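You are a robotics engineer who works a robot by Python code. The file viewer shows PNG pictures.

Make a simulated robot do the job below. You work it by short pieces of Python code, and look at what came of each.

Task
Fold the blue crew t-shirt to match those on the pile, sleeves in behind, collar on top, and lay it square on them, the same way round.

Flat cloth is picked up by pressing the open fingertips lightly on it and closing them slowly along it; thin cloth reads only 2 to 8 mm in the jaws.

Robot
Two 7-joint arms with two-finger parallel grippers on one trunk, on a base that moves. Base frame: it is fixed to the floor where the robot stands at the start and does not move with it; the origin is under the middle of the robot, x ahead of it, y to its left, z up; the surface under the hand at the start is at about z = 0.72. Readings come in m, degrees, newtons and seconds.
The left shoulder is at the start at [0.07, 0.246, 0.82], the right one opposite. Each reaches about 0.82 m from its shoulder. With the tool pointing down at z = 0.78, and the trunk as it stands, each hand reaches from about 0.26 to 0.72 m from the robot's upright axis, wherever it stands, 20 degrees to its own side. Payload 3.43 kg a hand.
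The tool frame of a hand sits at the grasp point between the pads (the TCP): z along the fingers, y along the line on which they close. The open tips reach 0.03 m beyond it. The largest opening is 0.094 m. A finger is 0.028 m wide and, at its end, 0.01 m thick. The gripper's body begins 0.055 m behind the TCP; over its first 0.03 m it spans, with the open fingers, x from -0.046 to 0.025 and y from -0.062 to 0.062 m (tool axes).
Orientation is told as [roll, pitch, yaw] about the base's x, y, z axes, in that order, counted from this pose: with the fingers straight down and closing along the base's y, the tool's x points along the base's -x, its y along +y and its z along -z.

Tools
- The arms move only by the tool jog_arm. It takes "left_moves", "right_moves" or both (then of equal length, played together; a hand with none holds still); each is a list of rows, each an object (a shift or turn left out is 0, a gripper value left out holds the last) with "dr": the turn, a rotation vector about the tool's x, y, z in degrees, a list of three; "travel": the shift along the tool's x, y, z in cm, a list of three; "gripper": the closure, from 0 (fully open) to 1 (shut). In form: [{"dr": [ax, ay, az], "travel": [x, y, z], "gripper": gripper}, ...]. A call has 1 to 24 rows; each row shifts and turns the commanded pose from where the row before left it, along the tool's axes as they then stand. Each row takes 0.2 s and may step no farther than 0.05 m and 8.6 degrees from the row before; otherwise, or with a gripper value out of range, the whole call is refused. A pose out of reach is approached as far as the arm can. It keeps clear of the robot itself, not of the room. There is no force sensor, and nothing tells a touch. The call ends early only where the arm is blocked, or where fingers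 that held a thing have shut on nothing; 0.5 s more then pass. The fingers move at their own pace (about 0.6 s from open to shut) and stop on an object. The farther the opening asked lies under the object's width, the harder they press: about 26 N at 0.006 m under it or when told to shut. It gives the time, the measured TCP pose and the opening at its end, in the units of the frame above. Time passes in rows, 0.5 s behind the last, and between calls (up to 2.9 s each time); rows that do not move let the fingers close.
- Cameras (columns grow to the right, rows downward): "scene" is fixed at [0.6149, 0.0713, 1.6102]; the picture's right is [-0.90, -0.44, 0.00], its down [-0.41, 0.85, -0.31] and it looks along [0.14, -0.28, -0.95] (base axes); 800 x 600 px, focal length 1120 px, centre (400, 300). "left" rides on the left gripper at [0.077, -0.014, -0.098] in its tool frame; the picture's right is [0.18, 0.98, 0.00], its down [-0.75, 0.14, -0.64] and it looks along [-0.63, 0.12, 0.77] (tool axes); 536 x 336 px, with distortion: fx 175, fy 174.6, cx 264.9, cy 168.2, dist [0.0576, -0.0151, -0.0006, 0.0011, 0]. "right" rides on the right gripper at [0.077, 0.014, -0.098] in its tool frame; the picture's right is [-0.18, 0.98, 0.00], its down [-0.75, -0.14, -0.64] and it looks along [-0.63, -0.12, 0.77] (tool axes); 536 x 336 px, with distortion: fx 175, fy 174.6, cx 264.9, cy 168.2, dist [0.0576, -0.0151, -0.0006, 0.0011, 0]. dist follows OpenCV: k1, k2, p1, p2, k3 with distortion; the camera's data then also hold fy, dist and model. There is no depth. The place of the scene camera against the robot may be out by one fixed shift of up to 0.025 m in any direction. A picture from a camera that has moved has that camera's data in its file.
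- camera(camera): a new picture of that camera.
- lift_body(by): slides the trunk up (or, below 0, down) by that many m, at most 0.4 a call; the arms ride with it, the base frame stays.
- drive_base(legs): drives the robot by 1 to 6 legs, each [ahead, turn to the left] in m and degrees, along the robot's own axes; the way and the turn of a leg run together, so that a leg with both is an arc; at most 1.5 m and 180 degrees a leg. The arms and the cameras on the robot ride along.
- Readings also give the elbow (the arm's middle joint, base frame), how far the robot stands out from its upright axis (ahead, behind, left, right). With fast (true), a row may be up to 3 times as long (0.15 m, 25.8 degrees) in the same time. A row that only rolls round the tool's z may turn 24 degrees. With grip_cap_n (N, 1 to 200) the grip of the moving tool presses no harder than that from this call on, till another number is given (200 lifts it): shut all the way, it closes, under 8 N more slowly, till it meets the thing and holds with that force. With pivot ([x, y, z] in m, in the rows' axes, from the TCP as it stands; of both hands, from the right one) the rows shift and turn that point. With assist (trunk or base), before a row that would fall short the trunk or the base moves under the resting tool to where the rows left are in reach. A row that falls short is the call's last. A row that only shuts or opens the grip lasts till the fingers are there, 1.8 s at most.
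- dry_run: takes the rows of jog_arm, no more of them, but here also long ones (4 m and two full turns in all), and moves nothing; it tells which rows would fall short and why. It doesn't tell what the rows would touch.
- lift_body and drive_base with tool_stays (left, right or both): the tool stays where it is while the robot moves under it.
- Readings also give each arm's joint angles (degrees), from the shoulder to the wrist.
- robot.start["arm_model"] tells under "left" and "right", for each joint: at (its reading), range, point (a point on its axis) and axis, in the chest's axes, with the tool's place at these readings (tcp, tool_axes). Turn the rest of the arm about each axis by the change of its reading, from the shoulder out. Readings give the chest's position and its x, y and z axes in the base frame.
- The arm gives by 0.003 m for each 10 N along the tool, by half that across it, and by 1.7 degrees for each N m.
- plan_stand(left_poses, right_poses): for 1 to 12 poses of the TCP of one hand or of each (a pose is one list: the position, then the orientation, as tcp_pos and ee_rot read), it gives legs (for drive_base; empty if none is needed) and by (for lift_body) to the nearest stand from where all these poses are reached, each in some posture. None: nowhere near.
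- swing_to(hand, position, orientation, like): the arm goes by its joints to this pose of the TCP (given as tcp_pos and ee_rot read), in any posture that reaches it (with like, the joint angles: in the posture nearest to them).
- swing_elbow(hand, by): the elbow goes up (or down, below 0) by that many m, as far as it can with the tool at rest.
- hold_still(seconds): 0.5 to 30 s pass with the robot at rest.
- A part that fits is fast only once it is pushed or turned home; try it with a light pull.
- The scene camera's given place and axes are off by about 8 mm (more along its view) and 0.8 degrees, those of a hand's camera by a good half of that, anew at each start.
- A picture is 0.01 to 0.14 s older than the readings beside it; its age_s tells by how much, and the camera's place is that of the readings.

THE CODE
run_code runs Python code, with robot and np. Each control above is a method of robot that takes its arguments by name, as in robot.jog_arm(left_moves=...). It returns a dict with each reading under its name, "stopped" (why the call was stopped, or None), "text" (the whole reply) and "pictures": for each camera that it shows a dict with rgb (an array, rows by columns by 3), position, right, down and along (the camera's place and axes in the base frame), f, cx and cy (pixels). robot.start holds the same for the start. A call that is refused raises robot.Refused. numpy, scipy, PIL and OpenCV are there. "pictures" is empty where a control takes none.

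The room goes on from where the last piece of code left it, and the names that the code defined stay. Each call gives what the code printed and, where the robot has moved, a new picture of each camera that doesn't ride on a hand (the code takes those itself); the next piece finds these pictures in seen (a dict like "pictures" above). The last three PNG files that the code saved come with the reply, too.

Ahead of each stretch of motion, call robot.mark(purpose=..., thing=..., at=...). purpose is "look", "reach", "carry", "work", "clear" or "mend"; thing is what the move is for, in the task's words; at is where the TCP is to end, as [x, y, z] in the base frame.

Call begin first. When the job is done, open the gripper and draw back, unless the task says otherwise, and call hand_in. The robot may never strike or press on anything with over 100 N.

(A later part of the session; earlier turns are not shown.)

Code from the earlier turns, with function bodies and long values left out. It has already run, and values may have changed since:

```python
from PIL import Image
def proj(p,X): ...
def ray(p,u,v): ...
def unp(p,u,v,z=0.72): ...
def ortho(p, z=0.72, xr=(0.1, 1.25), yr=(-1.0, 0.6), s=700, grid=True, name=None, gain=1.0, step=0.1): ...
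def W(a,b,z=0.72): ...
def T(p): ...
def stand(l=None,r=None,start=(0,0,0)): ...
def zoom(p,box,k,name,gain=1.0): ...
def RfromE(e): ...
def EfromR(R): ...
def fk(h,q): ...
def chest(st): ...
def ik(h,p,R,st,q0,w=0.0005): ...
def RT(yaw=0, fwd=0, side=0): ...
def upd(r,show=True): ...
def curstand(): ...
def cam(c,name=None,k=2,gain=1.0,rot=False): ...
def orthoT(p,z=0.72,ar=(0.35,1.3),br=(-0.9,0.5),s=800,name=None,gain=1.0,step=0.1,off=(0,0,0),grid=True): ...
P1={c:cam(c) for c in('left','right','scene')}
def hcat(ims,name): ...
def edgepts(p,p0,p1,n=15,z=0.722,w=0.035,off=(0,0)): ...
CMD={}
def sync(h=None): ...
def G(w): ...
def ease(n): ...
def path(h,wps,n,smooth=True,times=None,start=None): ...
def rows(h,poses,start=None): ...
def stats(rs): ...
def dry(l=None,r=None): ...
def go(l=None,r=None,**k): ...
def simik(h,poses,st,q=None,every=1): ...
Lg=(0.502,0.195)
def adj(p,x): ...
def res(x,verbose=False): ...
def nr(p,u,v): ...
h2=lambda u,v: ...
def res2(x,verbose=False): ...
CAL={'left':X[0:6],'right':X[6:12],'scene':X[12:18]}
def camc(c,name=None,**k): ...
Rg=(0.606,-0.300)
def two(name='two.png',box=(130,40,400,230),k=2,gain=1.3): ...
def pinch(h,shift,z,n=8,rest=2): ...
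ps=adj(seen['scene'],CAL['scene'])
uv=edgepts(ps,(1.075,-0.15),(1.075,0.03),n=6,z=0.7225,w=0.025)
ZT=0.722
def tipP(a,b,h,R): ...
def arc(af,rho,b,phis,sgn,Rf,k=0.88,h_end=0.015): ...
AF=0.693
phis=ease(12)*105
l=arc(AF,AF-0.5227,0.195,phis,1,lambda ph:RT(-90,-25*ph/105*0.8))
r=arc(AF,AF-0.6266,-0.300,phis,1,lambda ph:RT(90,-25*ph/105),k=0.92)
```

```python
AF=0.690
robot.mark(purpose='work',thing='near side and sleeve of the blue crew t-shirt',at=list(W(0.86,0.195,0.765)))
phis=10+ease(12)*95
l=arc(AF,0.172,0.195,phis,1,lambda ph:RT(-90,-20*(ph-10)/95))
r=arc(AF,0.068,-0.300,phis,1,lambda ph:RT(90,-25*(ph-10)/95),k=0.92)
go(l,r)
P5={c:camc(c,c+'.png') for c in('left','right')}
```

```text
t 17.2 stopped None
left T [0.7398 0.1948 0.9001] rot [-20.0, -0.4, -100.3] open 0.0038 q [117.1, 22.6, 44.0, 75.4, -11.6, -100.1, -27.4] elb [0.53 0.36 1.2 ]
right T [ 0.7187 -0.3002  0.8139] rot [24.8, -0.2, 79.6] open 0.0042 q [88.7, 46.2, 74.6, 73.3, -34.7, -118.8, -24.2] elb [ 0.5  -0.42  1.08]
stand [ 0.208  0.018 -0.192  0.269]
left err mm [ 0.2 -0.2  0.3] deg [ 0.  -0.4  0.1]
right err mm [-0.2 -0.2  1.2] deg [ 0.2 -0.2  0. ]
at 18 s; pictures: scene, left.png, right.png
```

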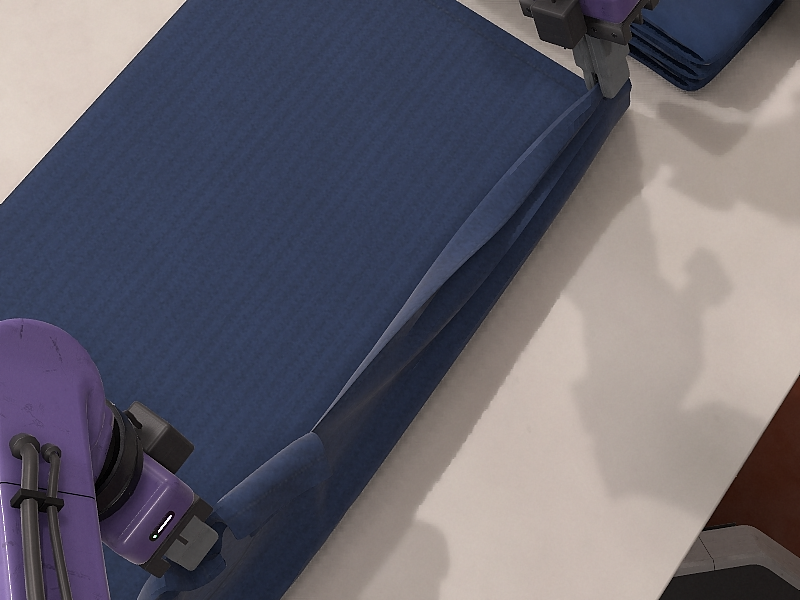

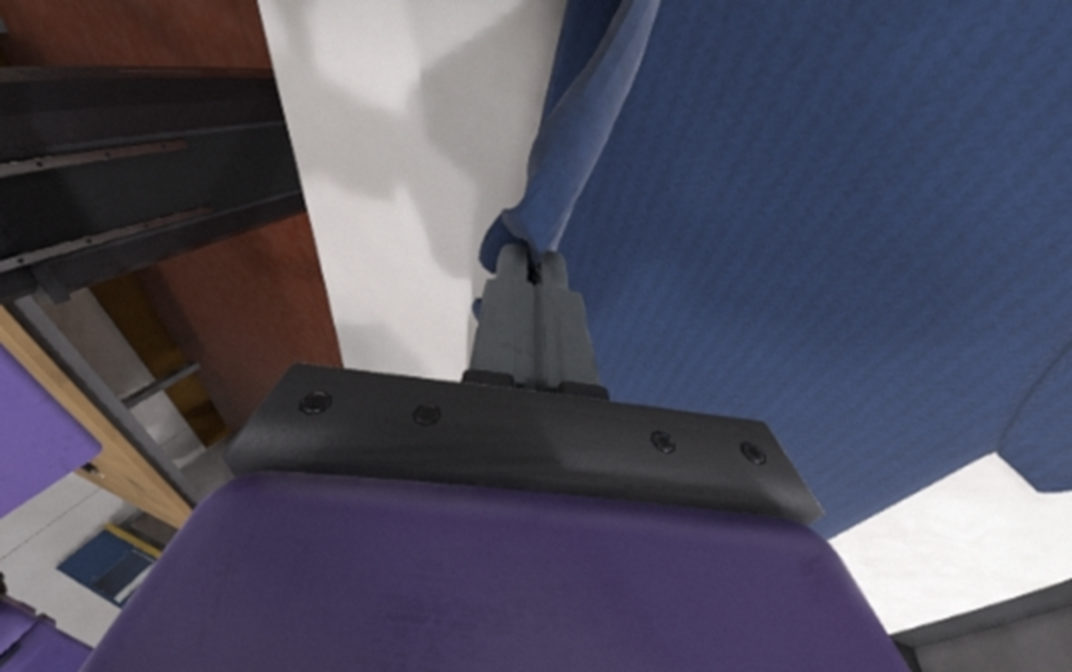

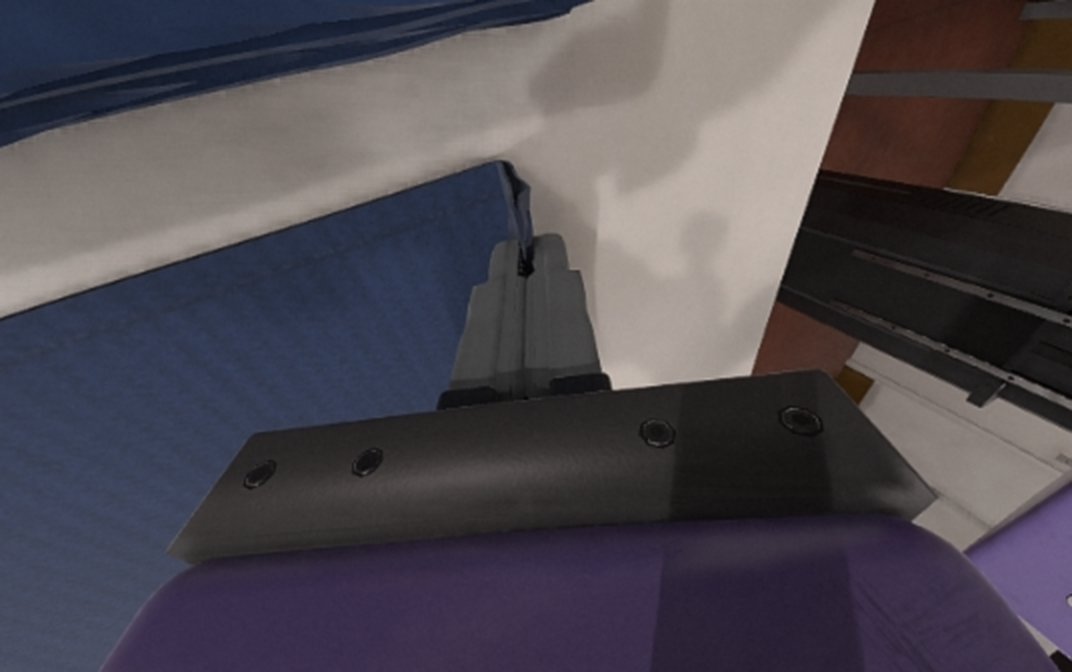

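```python
def vplane(p,uv):
    d=T(ray(p,*h2(*uv))); c=T(p['position']); return c[:2],d[:2]/np.linalg.norm(d[:2])
b0=curstand()[1]
for n,p,uvs in(('L front-right',P5['left'],[(0,300),(303,208)]),('R front-left',P5['right'],[(780,290),(1070,425)]),('L back-left',P5['left'],[(0,65),(272,68)]),('R back-right',P5['right'],[(820,172),(1070,210)])):
    for uv in uvs:
        c,d=vplane(p,uv); print(n,[(hw,round(c[0]+d[0]*((b0+hw)-c[1])/d[1]-curstand()[0],3)) for hw in(-0.1,-0.06,0.06,0.1)])
st2=[0.44,0.0,-12,0.27]
phis=105+ease(8)*72
l2=arc(AF,0.168,0.195,phis,1,lambda ph:RT(-90,-20-22*(ph-105)/72))
r2=arc(AF,0.066,-0.300,phis,1,lambda ph:RT(90,-25-17*(ph-105)/72),k=0.92)
ql=simik('left',[CMD['left']]+l2,st2,every=2);qr=simik('right',[CMD['right']]+r2,st2,every=2)
print('far')
simik('left',[(W(1.15,0.195,0.752),RT(-90),0)],st2,ql);simik('right',[(W(1.048,-0.3,0.752),RT(90),0)],st2,qr)
```

```text
L front-right [(-0.1, np.float64(-0.093)), (-0.06, np.float64(-0.02)), (0.06, np.float64(0.2)), (0.1, np.float64(0.273))]
L front-right [(-0.1, np.float64(-0.074)), (-0.06, np.float64(-0.003)), (0.06, np.float64(0.21)), (0.1, np.float64(0.281))]
R front-left [(-0.1, np.float64(0.16)), (-0.06, np.float64(0.107)), (0.06, np.float64(-0.051)), (0.1, np.float64(-0.104))]
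R front-left [(-0.1, np.float64(0.165)), (-0.06, np.float64(0.112)), (0.06, np.float64(-0.044)), (0.1, np.float64(-0.097))]
L back-left [(-0.1, np.float64(-1.228)), (-0.06, np.float64(-1.027)), (0.06, np.float64(-0.422)), (0.1, np.float64(-0.221))]
L back-left [(-0.1, np.float64(-1.188)), (-0.06, np.float64(-0.991)), (0.06, np.float64(-0.4)), (0.1, np.float64(-0.204))]
R back-right [(-0.1, np.float64(-0.171)), (-0.06, np.float64(-0.27)), (0.06, np.float64(-0.567)), (0.1, np.float64(-0.666))]
R back-right [(-0.1, np.float64(-0.19)), (-0.06, np.float64(-0.292)), (0.06, np.float64(-0.596)), (0.1, np.float64(-0.698))]
l 0 [0.74  0.195 0.9  ] [168.  47.   4. 142. -27. -75. -18.] 11.4 1.3 elb [0.67 0.42 1.28]
l 2 [0.776 0.195 0.884] [158.  47.   7. 134. -26. -76. -21.] 0.0 0.0 elb [0.7  0.41 1.26]
l 4 [0.825 0.195 0.851] [140.  44.  15. 118. -19. -80. -27.] 0.0 0.0 elb [0.76 0.38 1.24]
l 6 [0.86  0.195 0.805] [123.  39.  20. 102. -12. -85. -33.] 0.0 0.0 elb [0.8  0.35 1.19]
l 8 [0.875 0.195 0.767] [112.  35.  23.  91.  -8. -89. -37.] 0.0 0.0 elb [0.82 0.33 1.16]
r 0 [ 0.719 -0.3    0.813] [  90.   61.   72.  121.  -45. -111.   -7.] 0.0 0.0 elb [ 0.57 -0.52  1.08]
r 2 [ 0.735 -0.3    0.806] [  89.   57.   71.  115.  -41. -113.   -8.] 0.0 0.0 elb [ 0.59 -0.51  1.08]
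r 4 [ 0.755 -0.3    0.793] [  88.   50.   70.  105.  -36. -116.  -10.] 0.0 0.0 elb [ 0.62 -0.5   1.07]
r 6 [ 0.769 -0.3    0.776] [  85.   44.   69.   96.  -31. -119.  -12.] 0.0 0.0 elb [ 0.64 -0.48  1.06]
r 8 [ 0.775 -0.3    0.762] [  84.   40.   68.   90.  -28. -121.  -13.] 0.0 0.0 elb [ 0.65 -0.47  1.05]
far
l 0 [1.15  0.195 0.752] [ 94.  19.  29.  38. -15. -72. -57.] 0.1 0.0 elb [0.85 0.25 1.08]
r 0 [ 1.048 -0.3    0.752] [ 82.  11.  71.  37. -53. -85. -52.] 0.2 0.0 elb [ 0.73 -0.34  1.04]
at 18 s; pictures: none, as the robot has not moved
```

```python
phis=105+ease(3)*22
l=arc(AF,0.171,0.195,phis,1,lambda ph:RT(-90,-20-3*(ph-105)/22))
r=arc(AF,0.068,-0.300,phis,1,lambda ph:RT(90,-25-6*(ph-105)/22),k=0.92)
o=robot.dry_run(left_moves=rows('left',l),right_moves=rows('right',r)); print(o['text'])
assert 'every row' in o['text']
go(l,r)
o=upd(robot.drive_base(legs=[[0.238,-12]],tool_stays='both'))
if o['stopped']: print(o['text'])
sync()
```

```text
every row is in reach
t 19.2 stopped None
left T [0.7948 0.195  0.8774] rot [-23.0, 0.0, -100.2] open 0.0034 q [104.4, 11.4, 44.2, 47.1, -2.4, -113.5, -30.9] elb [0.56 0.3  1.14]
right T [ 0.7438 -0.2999  0.8045] rot [30.9, 0.2, 79.5] open 0.0042 q [86.5, 35.1, 72.3, 54.6, -25.9, -127.4, -26.6] elb [ 0.53 -0.37  1.06]
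stand [ 0.207  0.018 -0.192  0.269]
left err mm [ 0.8 -0.  -0. ] deg [ 0.  -0.  -0.1]
right err mm [0.2 0.1 0.9] deg [0.1 0.1 0.3]
t 24.8 stopped None
left T [0.7967 0.1938 0.8778] rot [-22.9, -0.1, -100.6] open 0.0038 q [151.0, 65.3, 17.0, 132.7, -34.6, -91.9, -6.5] elb [0.71 0.45 1.19]
right T [ 0.7451 -0.3007  0.805 ] rot [31.1, 0.2, 79.5] open 0.0042 q [88.0, 53.1, 71.9, 111.3, -37.8, -115.5, -6.6] elb [ 0.61 -0.51  1.07]
stand [ 4.4600e-01 -7.0000e-03 -1.2306e+01  2.7000e-01]
at 25 s; pictures: scene
```

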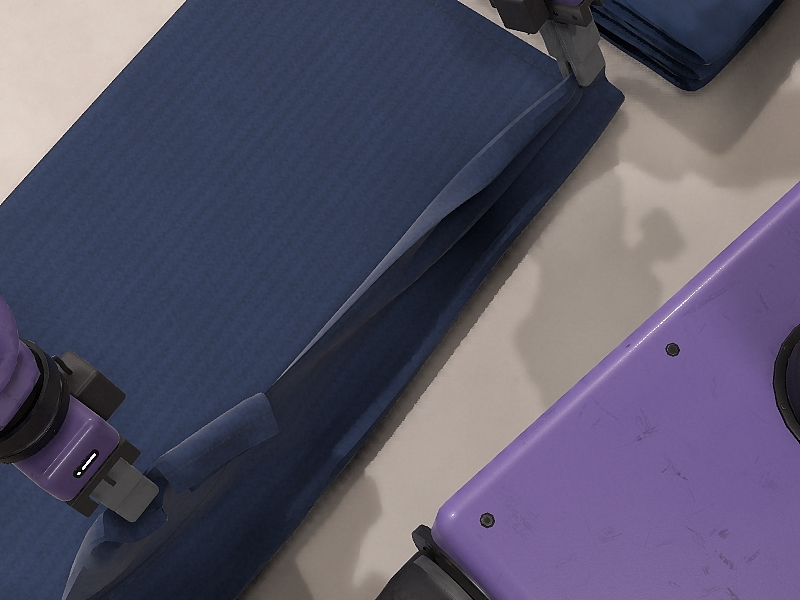

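```python
def sc(): return adj(seen['scene'],CAL['scene'])
ps=sc(); print([T(unp(ps,u,v,0.727))[:2].round(4) for u,v in[(623,98),(500,260),(350,462),(243,593)]])
phis=127+ease(7)*50
l=arc(AF,0.166,0.195,phis,1,lambda ph:RT(-90,-23-19*(ph-127)/50),h_end=0.014)
r=arc(AF,0.064,-0.300,phis,1,lambda ph:RT(90,-31-11*(ph-127)/50),k=0.92,h_end=0.018)
print(T(l[-1][0]),T(r[-1][0]))
o=robot.dry_run(left_moves=rows('left',l),right_moves=rows('right',r)); print(o['text'])
assert 'every row' in o['text']
go(l,r)
P6={c:camc(c,c+'.png') for c in('left','right')}
ps=camc('scene'); orthoT(ps,z=0.727,ar=(0.55,1.15),br=(-0.45,0.4),s=1200,step=0.05,gain=1.6,name='a.png')
```

```text
[array([ 0.696 , -0.3267]), array([ 0.6972, -0.1377]), array([0.6965, 0.072 ]), array([0.7021, 0.2001])]
[0.87332379 0.195      0.76616151] [ 0.77333782 -0.3         0.76472478]
every row is in reach
t 26.9 stopped None
left T [0.8728 0.1949 0.7666] rot [-41.8, -0.2, -100.5] open 0.0034 q [108.8, 44.1, 31.7, 93.7, -16.3, -93.2, -29.3] elb [0.82 0.36 1.14]
right T [ 0.773  -0.3002  0.765 ] rot [41.8, 0.2, 79.6] open 0.0042 q [83.7, 40.7, 68.2, 92.1, -28.7, -120.4, -11.6] elb [ 0.65 -0.48  1.05]
stand [ 4.4500e-01 -7.0000e-03 -1.2264e+01  2.7100e-01]
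left err mm [-0.5 -0.1  0.4] deg [-0.2 -0.   0.3]
right err mm [-0.3 -0.2  0.3] deg [0.2 0.1 0.2]
at 27 s; pictures: scene, left.png, right.png, a.png
```

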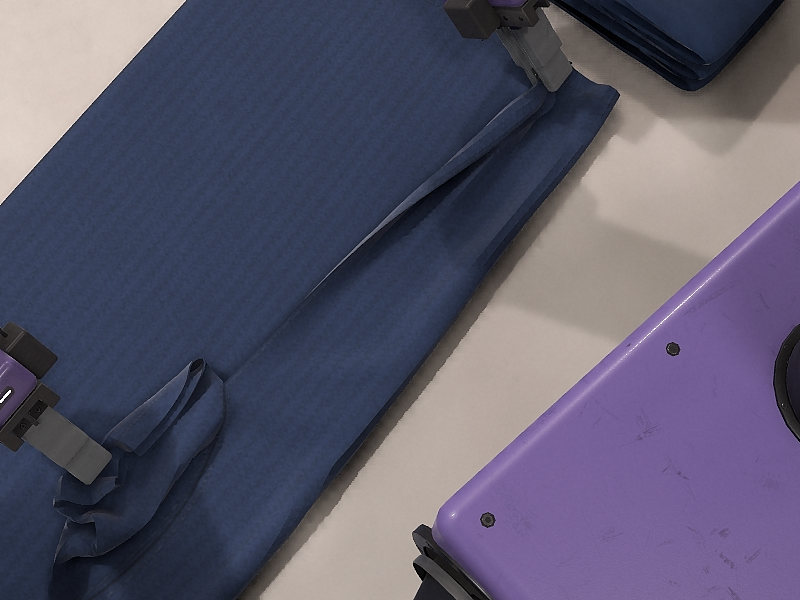

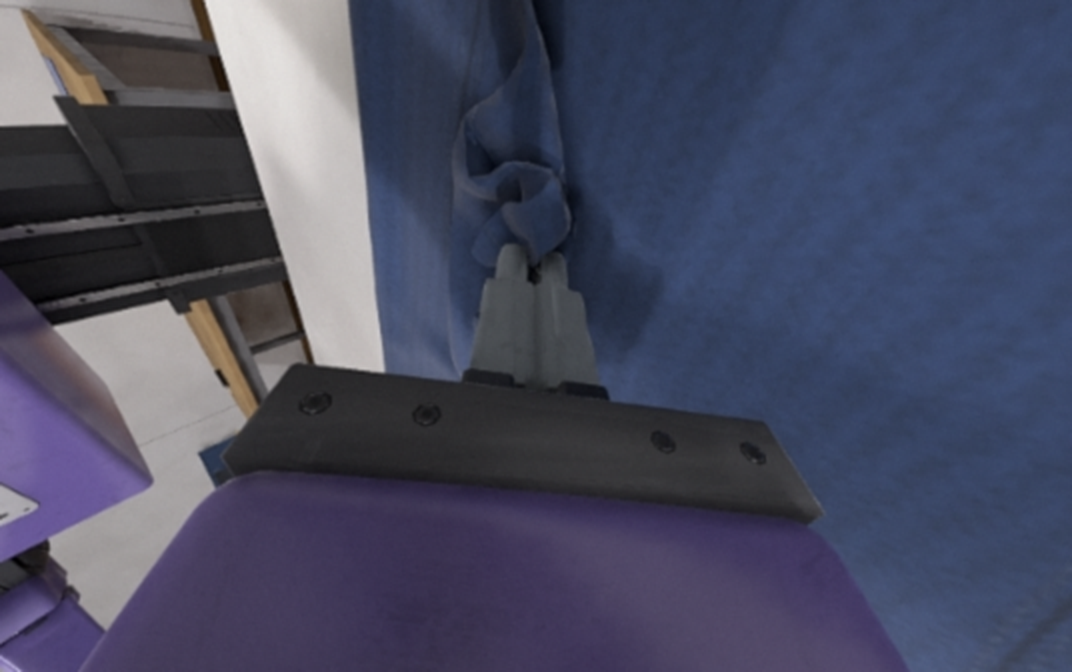

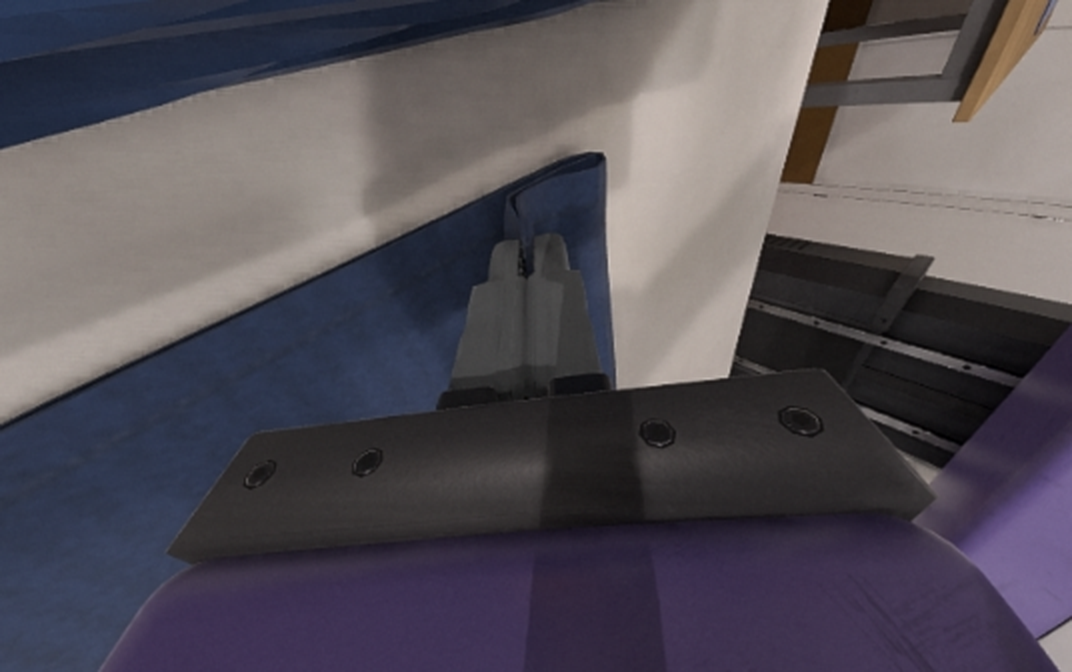

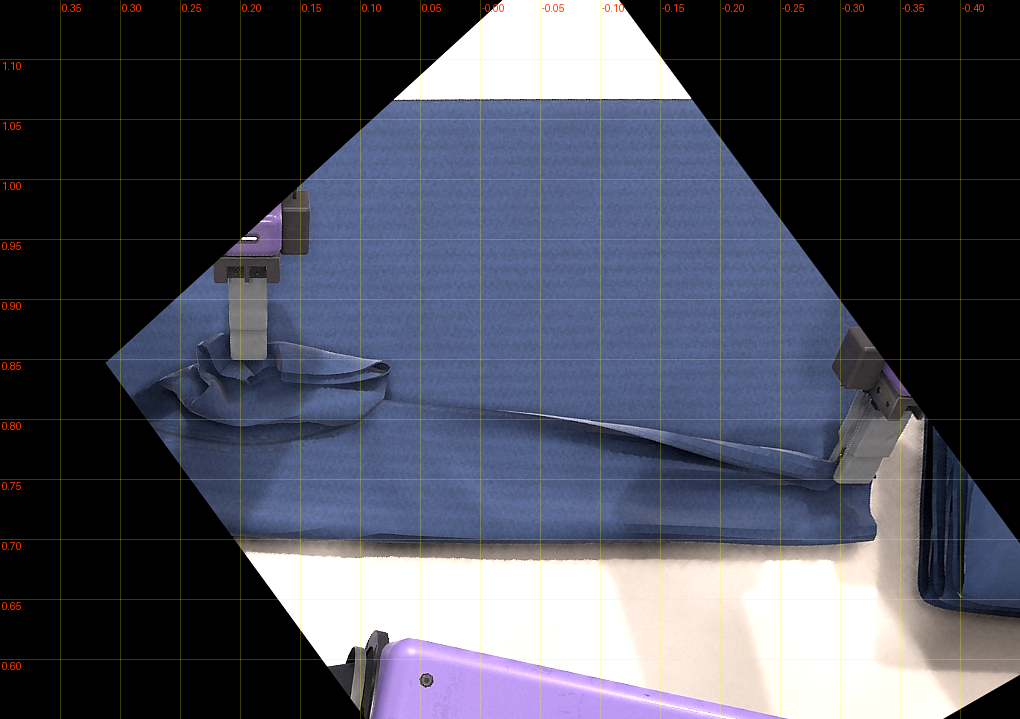

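```python
pl=adj(P1['left'],CAL['left'])
orthoT(pl,z=0.7235,ar=(1.0,1.25),br=(0.0,0.35),s=2400,step=0.05,name='b.png')
print('far armpit now',T(unp(P5['left'],*h2(997,453),0.7235)), 'cuff corner',T(unp(P5['left'],*h2(1040,492),0.7235)))
RL=RT(-90,-42);RR=RT(90,-42)
robot.mark(purpose='work',thing='near side and sleeve of the blue crew t-shirt',at=list(tipP(0.878,0.195,0.02,RL)))
l=path('left',[(tipP(0.878,0.195,0.020,RL),RL,1)],3)
r=path('right',[(tipP(0.766,-0.300,0.020,RR),RR,1)],3)
l+=path('left',[(tipP(0.882,0.195,0.021,RL),RL,G(0.022))],2,start=l[-1])
r+=path('right',[(tipP(0.770,-0.300,0.021,RR),RR,G(0.022))],2,start=r[-1])
l+=path('left',[(tipP(0.955,0.195,0.020,RT(-90,-35)),RT(-90,-35),None),(W(1.02,0.195,0.83),RT(-90,-20),G(0.035))],8,start=l[-1],times=[5,8])
r+=path('right',[(tipP(0.835,-0.300,0.020,RT(90,-35)),RT(90,-35),None),(W(0.91,-0.300,0.83),RT(90,-20),G(0.035))],8,start=r[-1],times=[5,8])
o=robot.dry_run(left_moves=rows('left',l),right_moves=rows('right',r)); print(o['text'],stats(rows('left',l)),stats(rows('right',r)))
assert 'every row' in o['text']
go(l,r)
ps=camc('scene'); orthoT(ps,z=0.727,ar=(0.55,1.15),br=(-0.45,0.4),s=1200,step=0.05,gain=1.6,name='a.png')
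P7={c:camc(c) for c in('left','right')}
hcat([orthoT(P7['left'],z=0.725,ar=(0.6,1.3),br=(-0.1,0.45),s=1000,step=0.05,gain=1.3),orthoT(P7['right'],z=0.725,ar=(0.6,1.3),br=(-0.5,0.05),s=1000,step=0.05,gain=1.3)],'c.png')
```

```text
far armpit now [1.07078027 0.09699081 0.7235    ] cuff corner [1.11742431 0.07715783 0.7235    ]
every row is in reach (np.float64(2.98), np.float64(5.7)) (np.float64(3.2), np.float64(5.7))
t 30.1 stopped None
left T [1.0202 0.1958 0.8304] rot [-20.1, 0.1, -100.4] open 0.035 q [113.9, 39.0, 36.3, 77.0, -21.1, -92.3, -33.7] elb [0.82 0.34 1.16]
right T [ 0.9097 -0.3     0.8304] rot [20.1, -0.1, 79.6] open 0.035 q [88.7, 33.8, 78.7, 78.6, -38.8, -116.7, -19.0] elb [ 0.68 -0.45  1.08]
stand [ 4.450e-01 -7.000e-03 -1.227e+01  2.700e-01]
left err mm [0.2 0.8 0.4] deg [0.1 0.1 0.1]
right err mm [-0.3  0.   0.4] deg [-0.1 -0.1  0.1]
at 30 s; pictures: scene, b.png, a.png, c.png
```

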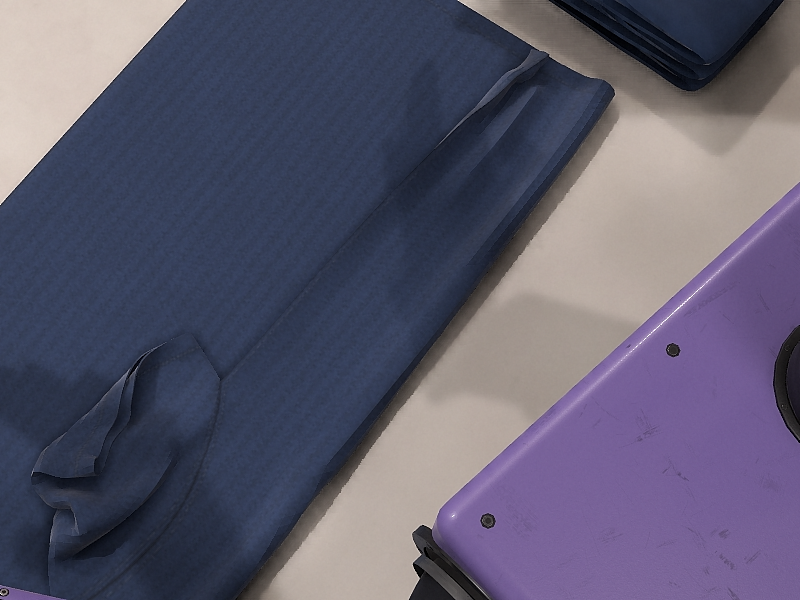

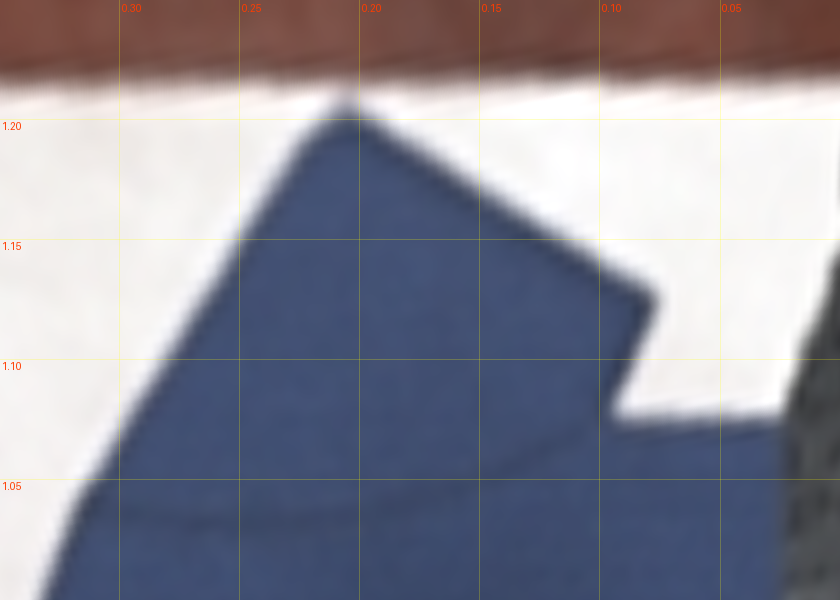

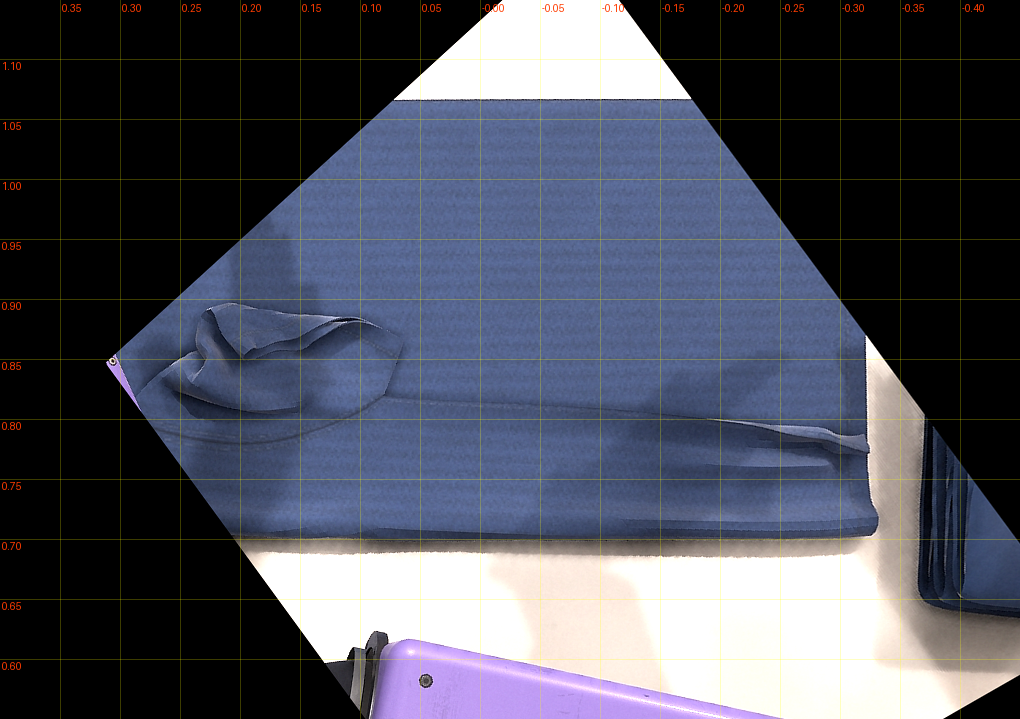

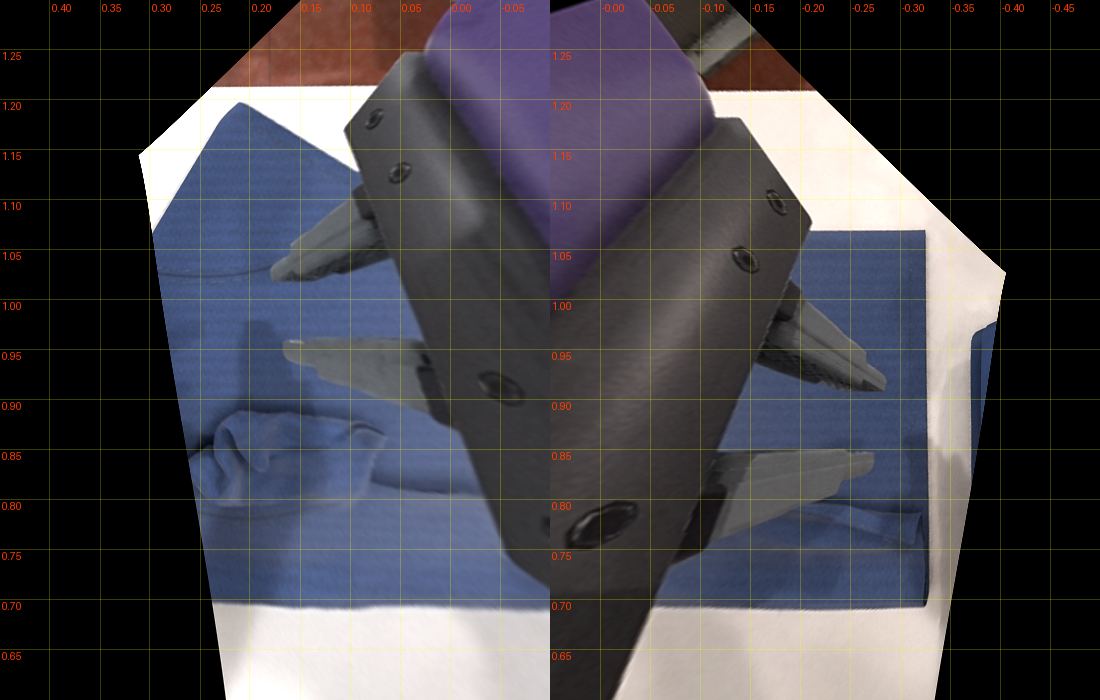

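```python
zoom(ps,(0,300,260,600),3,'a.png',2.2)
kw=dict(ar=(0.75,0.97),br=(0.03,0.30),s=2000,step=0.05)
for z,n in((0.73,'b.png'),(0.745,'c.png')):
    hcat([orthoT(ps,z=z,gain=2.2,**kw),orthoT(P7['left'],z=z,gain=1.7,**kw)],n)
```

```text
at 30 s; pictures: a.png, b.png, c.png
```

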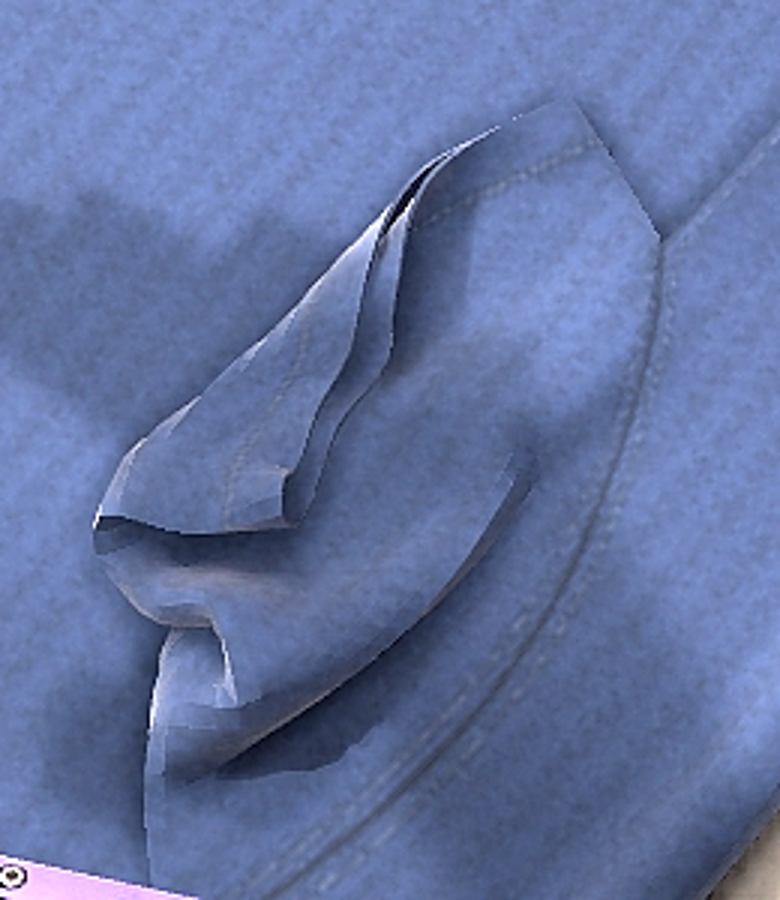

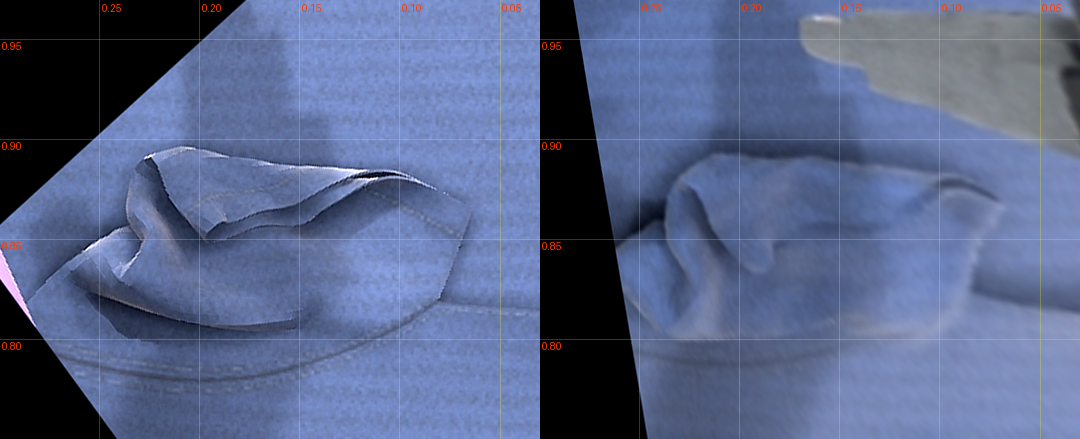

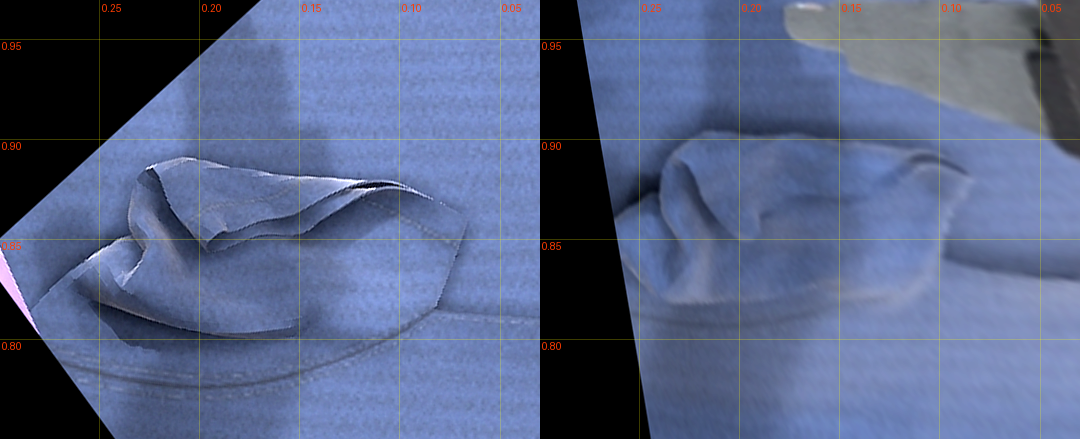

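```python
robot.mark(purpose='mend',thing='turned-back near cuff and hem corner of the blue crew t-shirt',at=list(W(0.96,0.2,0.759)))
VL=RT(-90,0);VR=RT(90,0); gs=G(0.004)
l=path('left',[(tipP(0.86,0.198,0.06,VL),RT(-90,-4),gs),(tipP(0.822,0.198,0.008,VL),VL,gs)],8)
r=path('right',[(tipP(0.775,-0.305,0.055,VR),RT(90,-4),gs),(tipP(0.742,-0.305,0.008,VR),VR,gs)],8)
l+=path('left',[(tipP(0.87,0.2,0.007,RT(-90,6)),RT(-90,6),gs),(tipP(0.965,0.205,0.007,RT(-90,6)),RT(-90,6),gs)],8,start=l[-1],smooth=False)
r+=path('right',[(tipP(0.77,-0.305,0.006,RT(90,6)),RT(90,6),gs),(tipP(0.84,-0.305,0.006,RT(90,6)),RT(90,6),gs)],8,start=r[-1],smooth=False)
w1=0.034
LG=(1.162,0.183); RG=(1.049,-0.303)
l+=path('left',[(tipP(1.05,0.195,0.035,VL),RT(-102),G(0.02)),(W(*LG,0.772),RT(-120),G(w1))],8,start=l[-1])
r+=path('right',[(tipP(0.93,-0.304,0.035,VR),VR,G(0.02)),(W(*RG,0.772),VR,G(w1))],8,start=r[-1])
o=robot.dry_run(left_moves=rows('left',l),right_moves=rows('right',r)); print(o['text'],stats(rows('left',l)),stats(rows('right',r)))
assert 'every row' in o['text']
go(l,r)
P8=two(k=3,box=(170,40,370,210))
ps=camc('scene'); orthoT(ps,z=0.727,ar=(0.55,1.15),br=(-0.45,0.4),s=1200,step=0.05,gain=1.6,name='a.png')
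```

```text
every row is in reach (np.float64(3.41), np.float64(5.05)) (np.float64(3.3), np.float64(3.5))
t 35.7 stopped None
left T [1.162  0.1842 0.7723] rot [-0.1, 0.1, -130.3] open 0.0353 q [89.7, 25.0, 52.8, 37.0, -35.8, -81.0, -78.5] elb [0.85 0.26 1.07]
right T [ 1.0487 -0.3028  0.7718] rot [0.2, 0.0, 79.7] open 0.035 q [78.9, 14.6, 86.7, 42.6, -64.9, -93.3, -45.7] elb [ 0.73 -0.37  1.03]
stand [ 4.4500e-01 -7.0000e-03 -1.2264e+01  2.7100e-01]
left err mm [-0.   1.2  0.3] deg [ 0.1  0.1 -0. ]
right err mm [-0.3  0.2 -0.2] deg [-0.2  0.  -0. ]
at 36 s; pictures: scene, two.png, a.png
```

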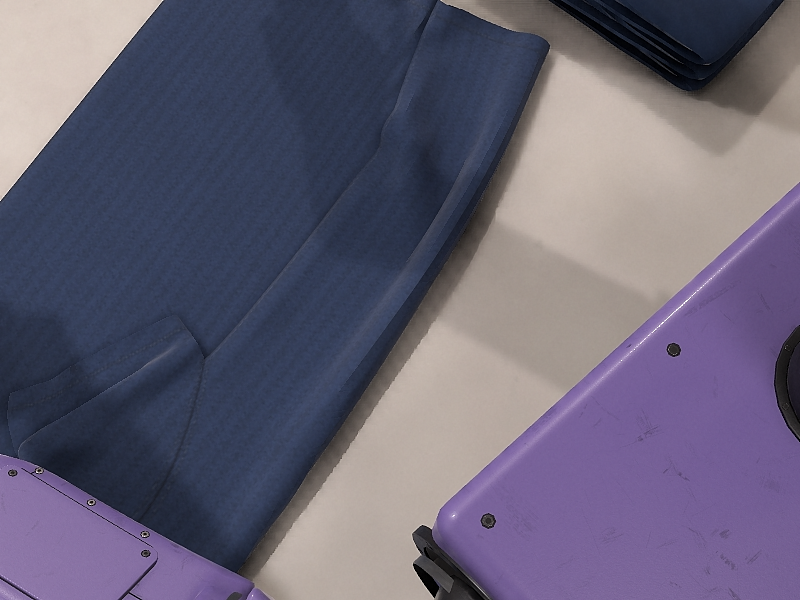

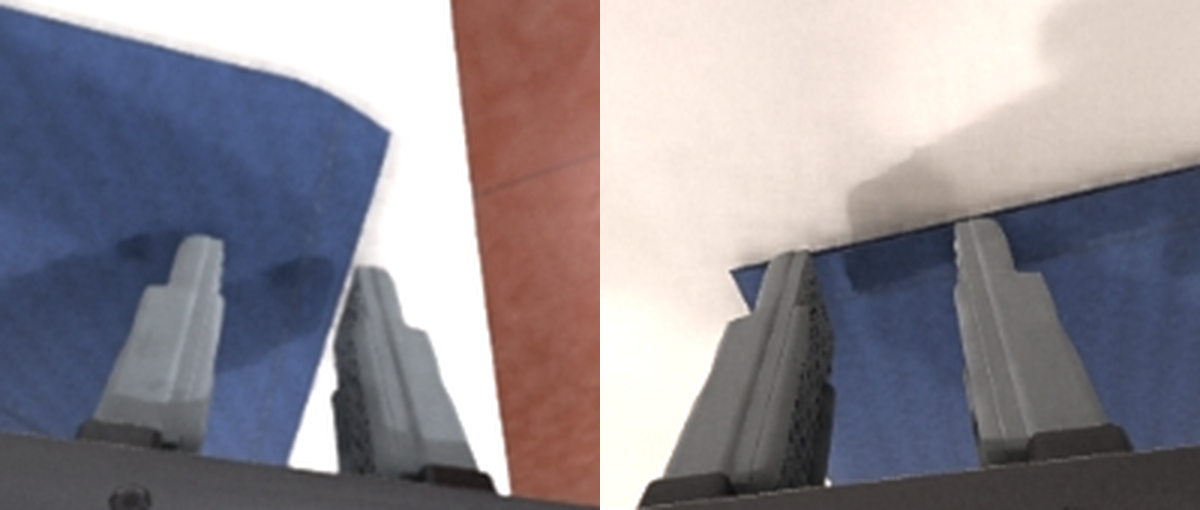

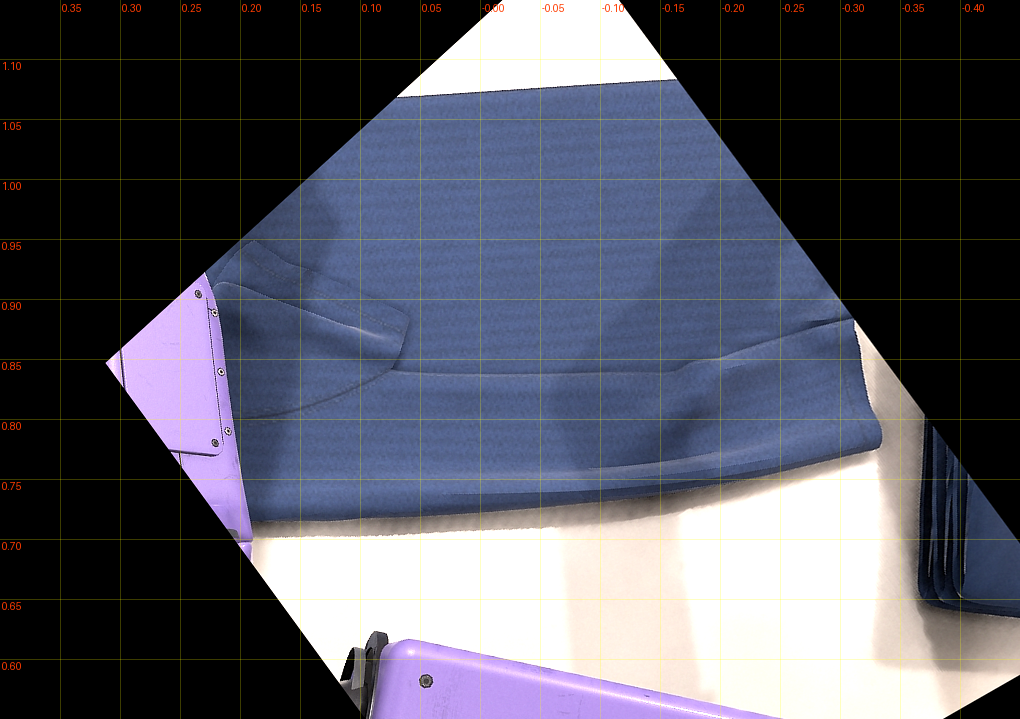

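```python
zoom(ps,(300,0,620,300),3,'a.png',2.4)
Image.fromarray(np.clip(P8['right']['rgb']*1.5,0,255).astype(np.uint8)).resize((1072,672),Image.LANCZOS).save('b.png')
hcat([orthoT(P8['left'],z=0.724,ar=(0.7,1.3),br=(-0.1,0.45),s=1000,step=0.05,gain=1.3),orthoT(P8['right'],z=0.724,ar=(0.7,1.3),br=(-0.5,0.05),s=1000,step=0.05,gain=1.3)],'c.png')
```

```text
at 36 s; pictures: a.png, b.png, c.png
```

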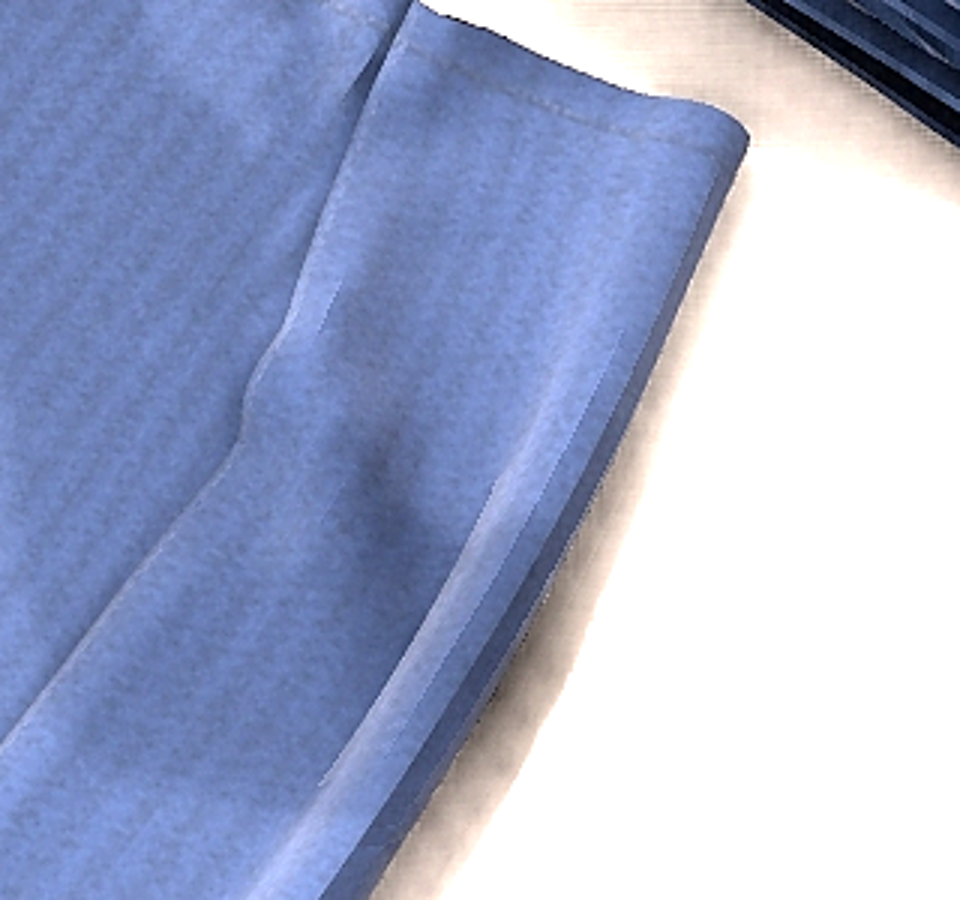

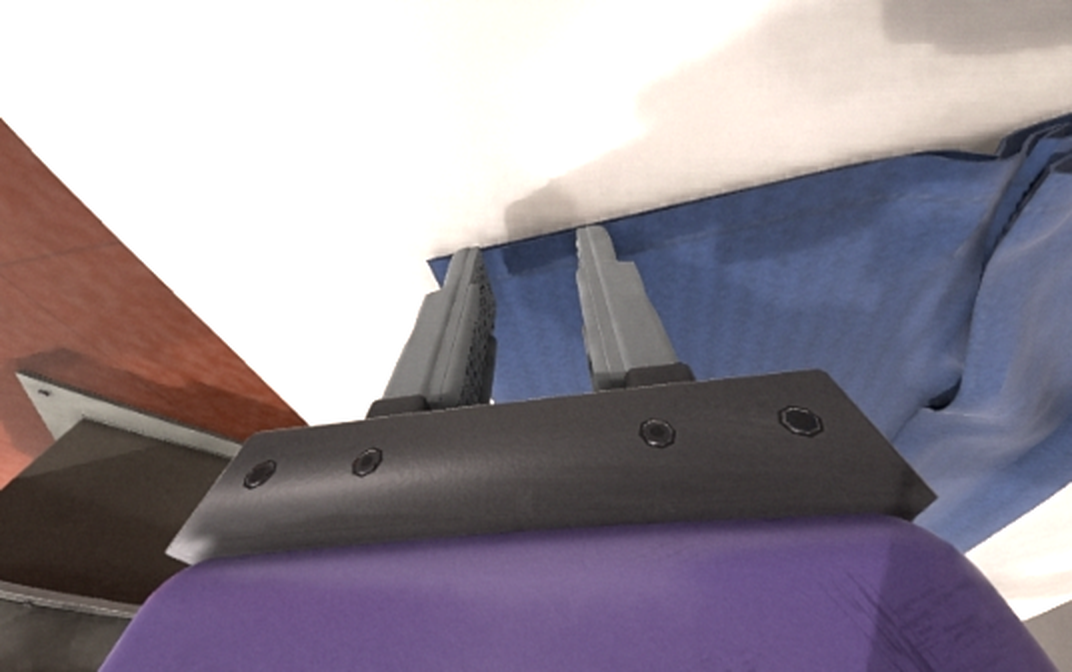

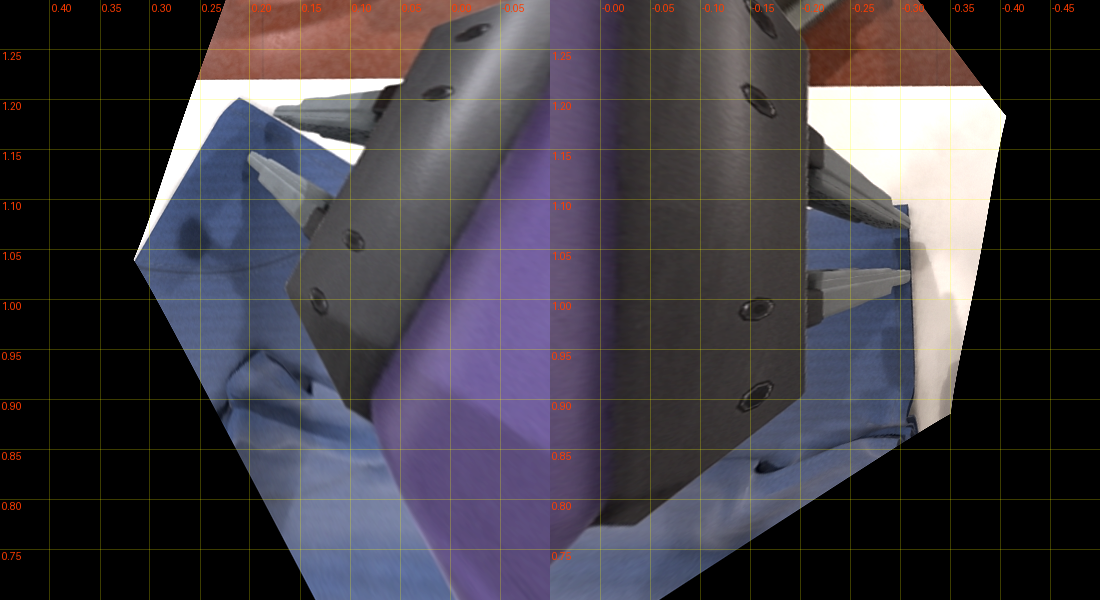

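```python
robot.mark(purpose='mend',thing='near fold of the blue crew t-shirt, pushed in by the stroke',at=list(W(0.745,-0.29,0.755)))
TL=RT(-90,-15)
l=path('left',[(tipP(1.0,0.19,0.055,VL),RT(-105,-5),G(0.015)),(tipP(0.81,0.19,0.05,TL),TL,gs),(tipP(0.782,0.19,0.0067,TL),TL,gs)],14)
r=path('right',[(tipP(0.96,-0.298,0.05,VR),VR,G(0.015)),(tipP(0.84,-0.29,0.045,VR),VR,gs),(tipP(0.822,-0.288,0.003,VR),VR,gs)],14)
l+=path('left',[(tipP(0.762,0.19,0.0067,TL),TL,gs)],4,start=l[-1])
r+=path('right',[(tipP(0.782,-0.291,0.003,VR),VR,gs)],4,start=r[-1])
o=robot.dry_run(left_moves=rows('left',l),right_moves=rows('right',r)); print(o['text'],stats(rows('left',l)),stats(rows('right',r)))
assert 'every row' in o['text']
go(l,r)
P9=two(k=2,box=(130,0,430,210))
ps=camc('scene'); orthoT(ps,z=0.727,ar=(0.55,1.15),br=(-0.45,0.4),s=1200,step=0.05,gain=1.6,name='a.png')
```

```text
every row is in reach (np.float64(3.92), np.float64(3.51)) (np.float64(2.66), np.float64(0.0))
t 39.8 stopped None
left T [0.7701 0.1902 0.7582] rot [-14.8, -0.2, -100.0] open 0.0046 q [128.1, 62.8, 16.8, 135.3, -71.1, -65.1, -2.9] elb [0.74 0.44 1.16]
right T [ 0.7828 -0.2906  0.7554] rot [-0.1, -0.2, 79.5] open 0.0042 q [79.3, 60.2, 75.1, 122.6, -82.9, -86.4, -11.2] elb [ 0.57 -0.53  1.05]
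stand [ 4.4500e-01 -7.0000e-03 -1.2264e+01  2.7100e-01]
left err mm [0.3 0.2 0.5] deg [-0.2 -0.3 -0.2]
right err mm [0.8 0.4 0.4] deg [ 0.1 -0.2  0.2]
at 40 s; pictures: scene, two.png, a.png
```

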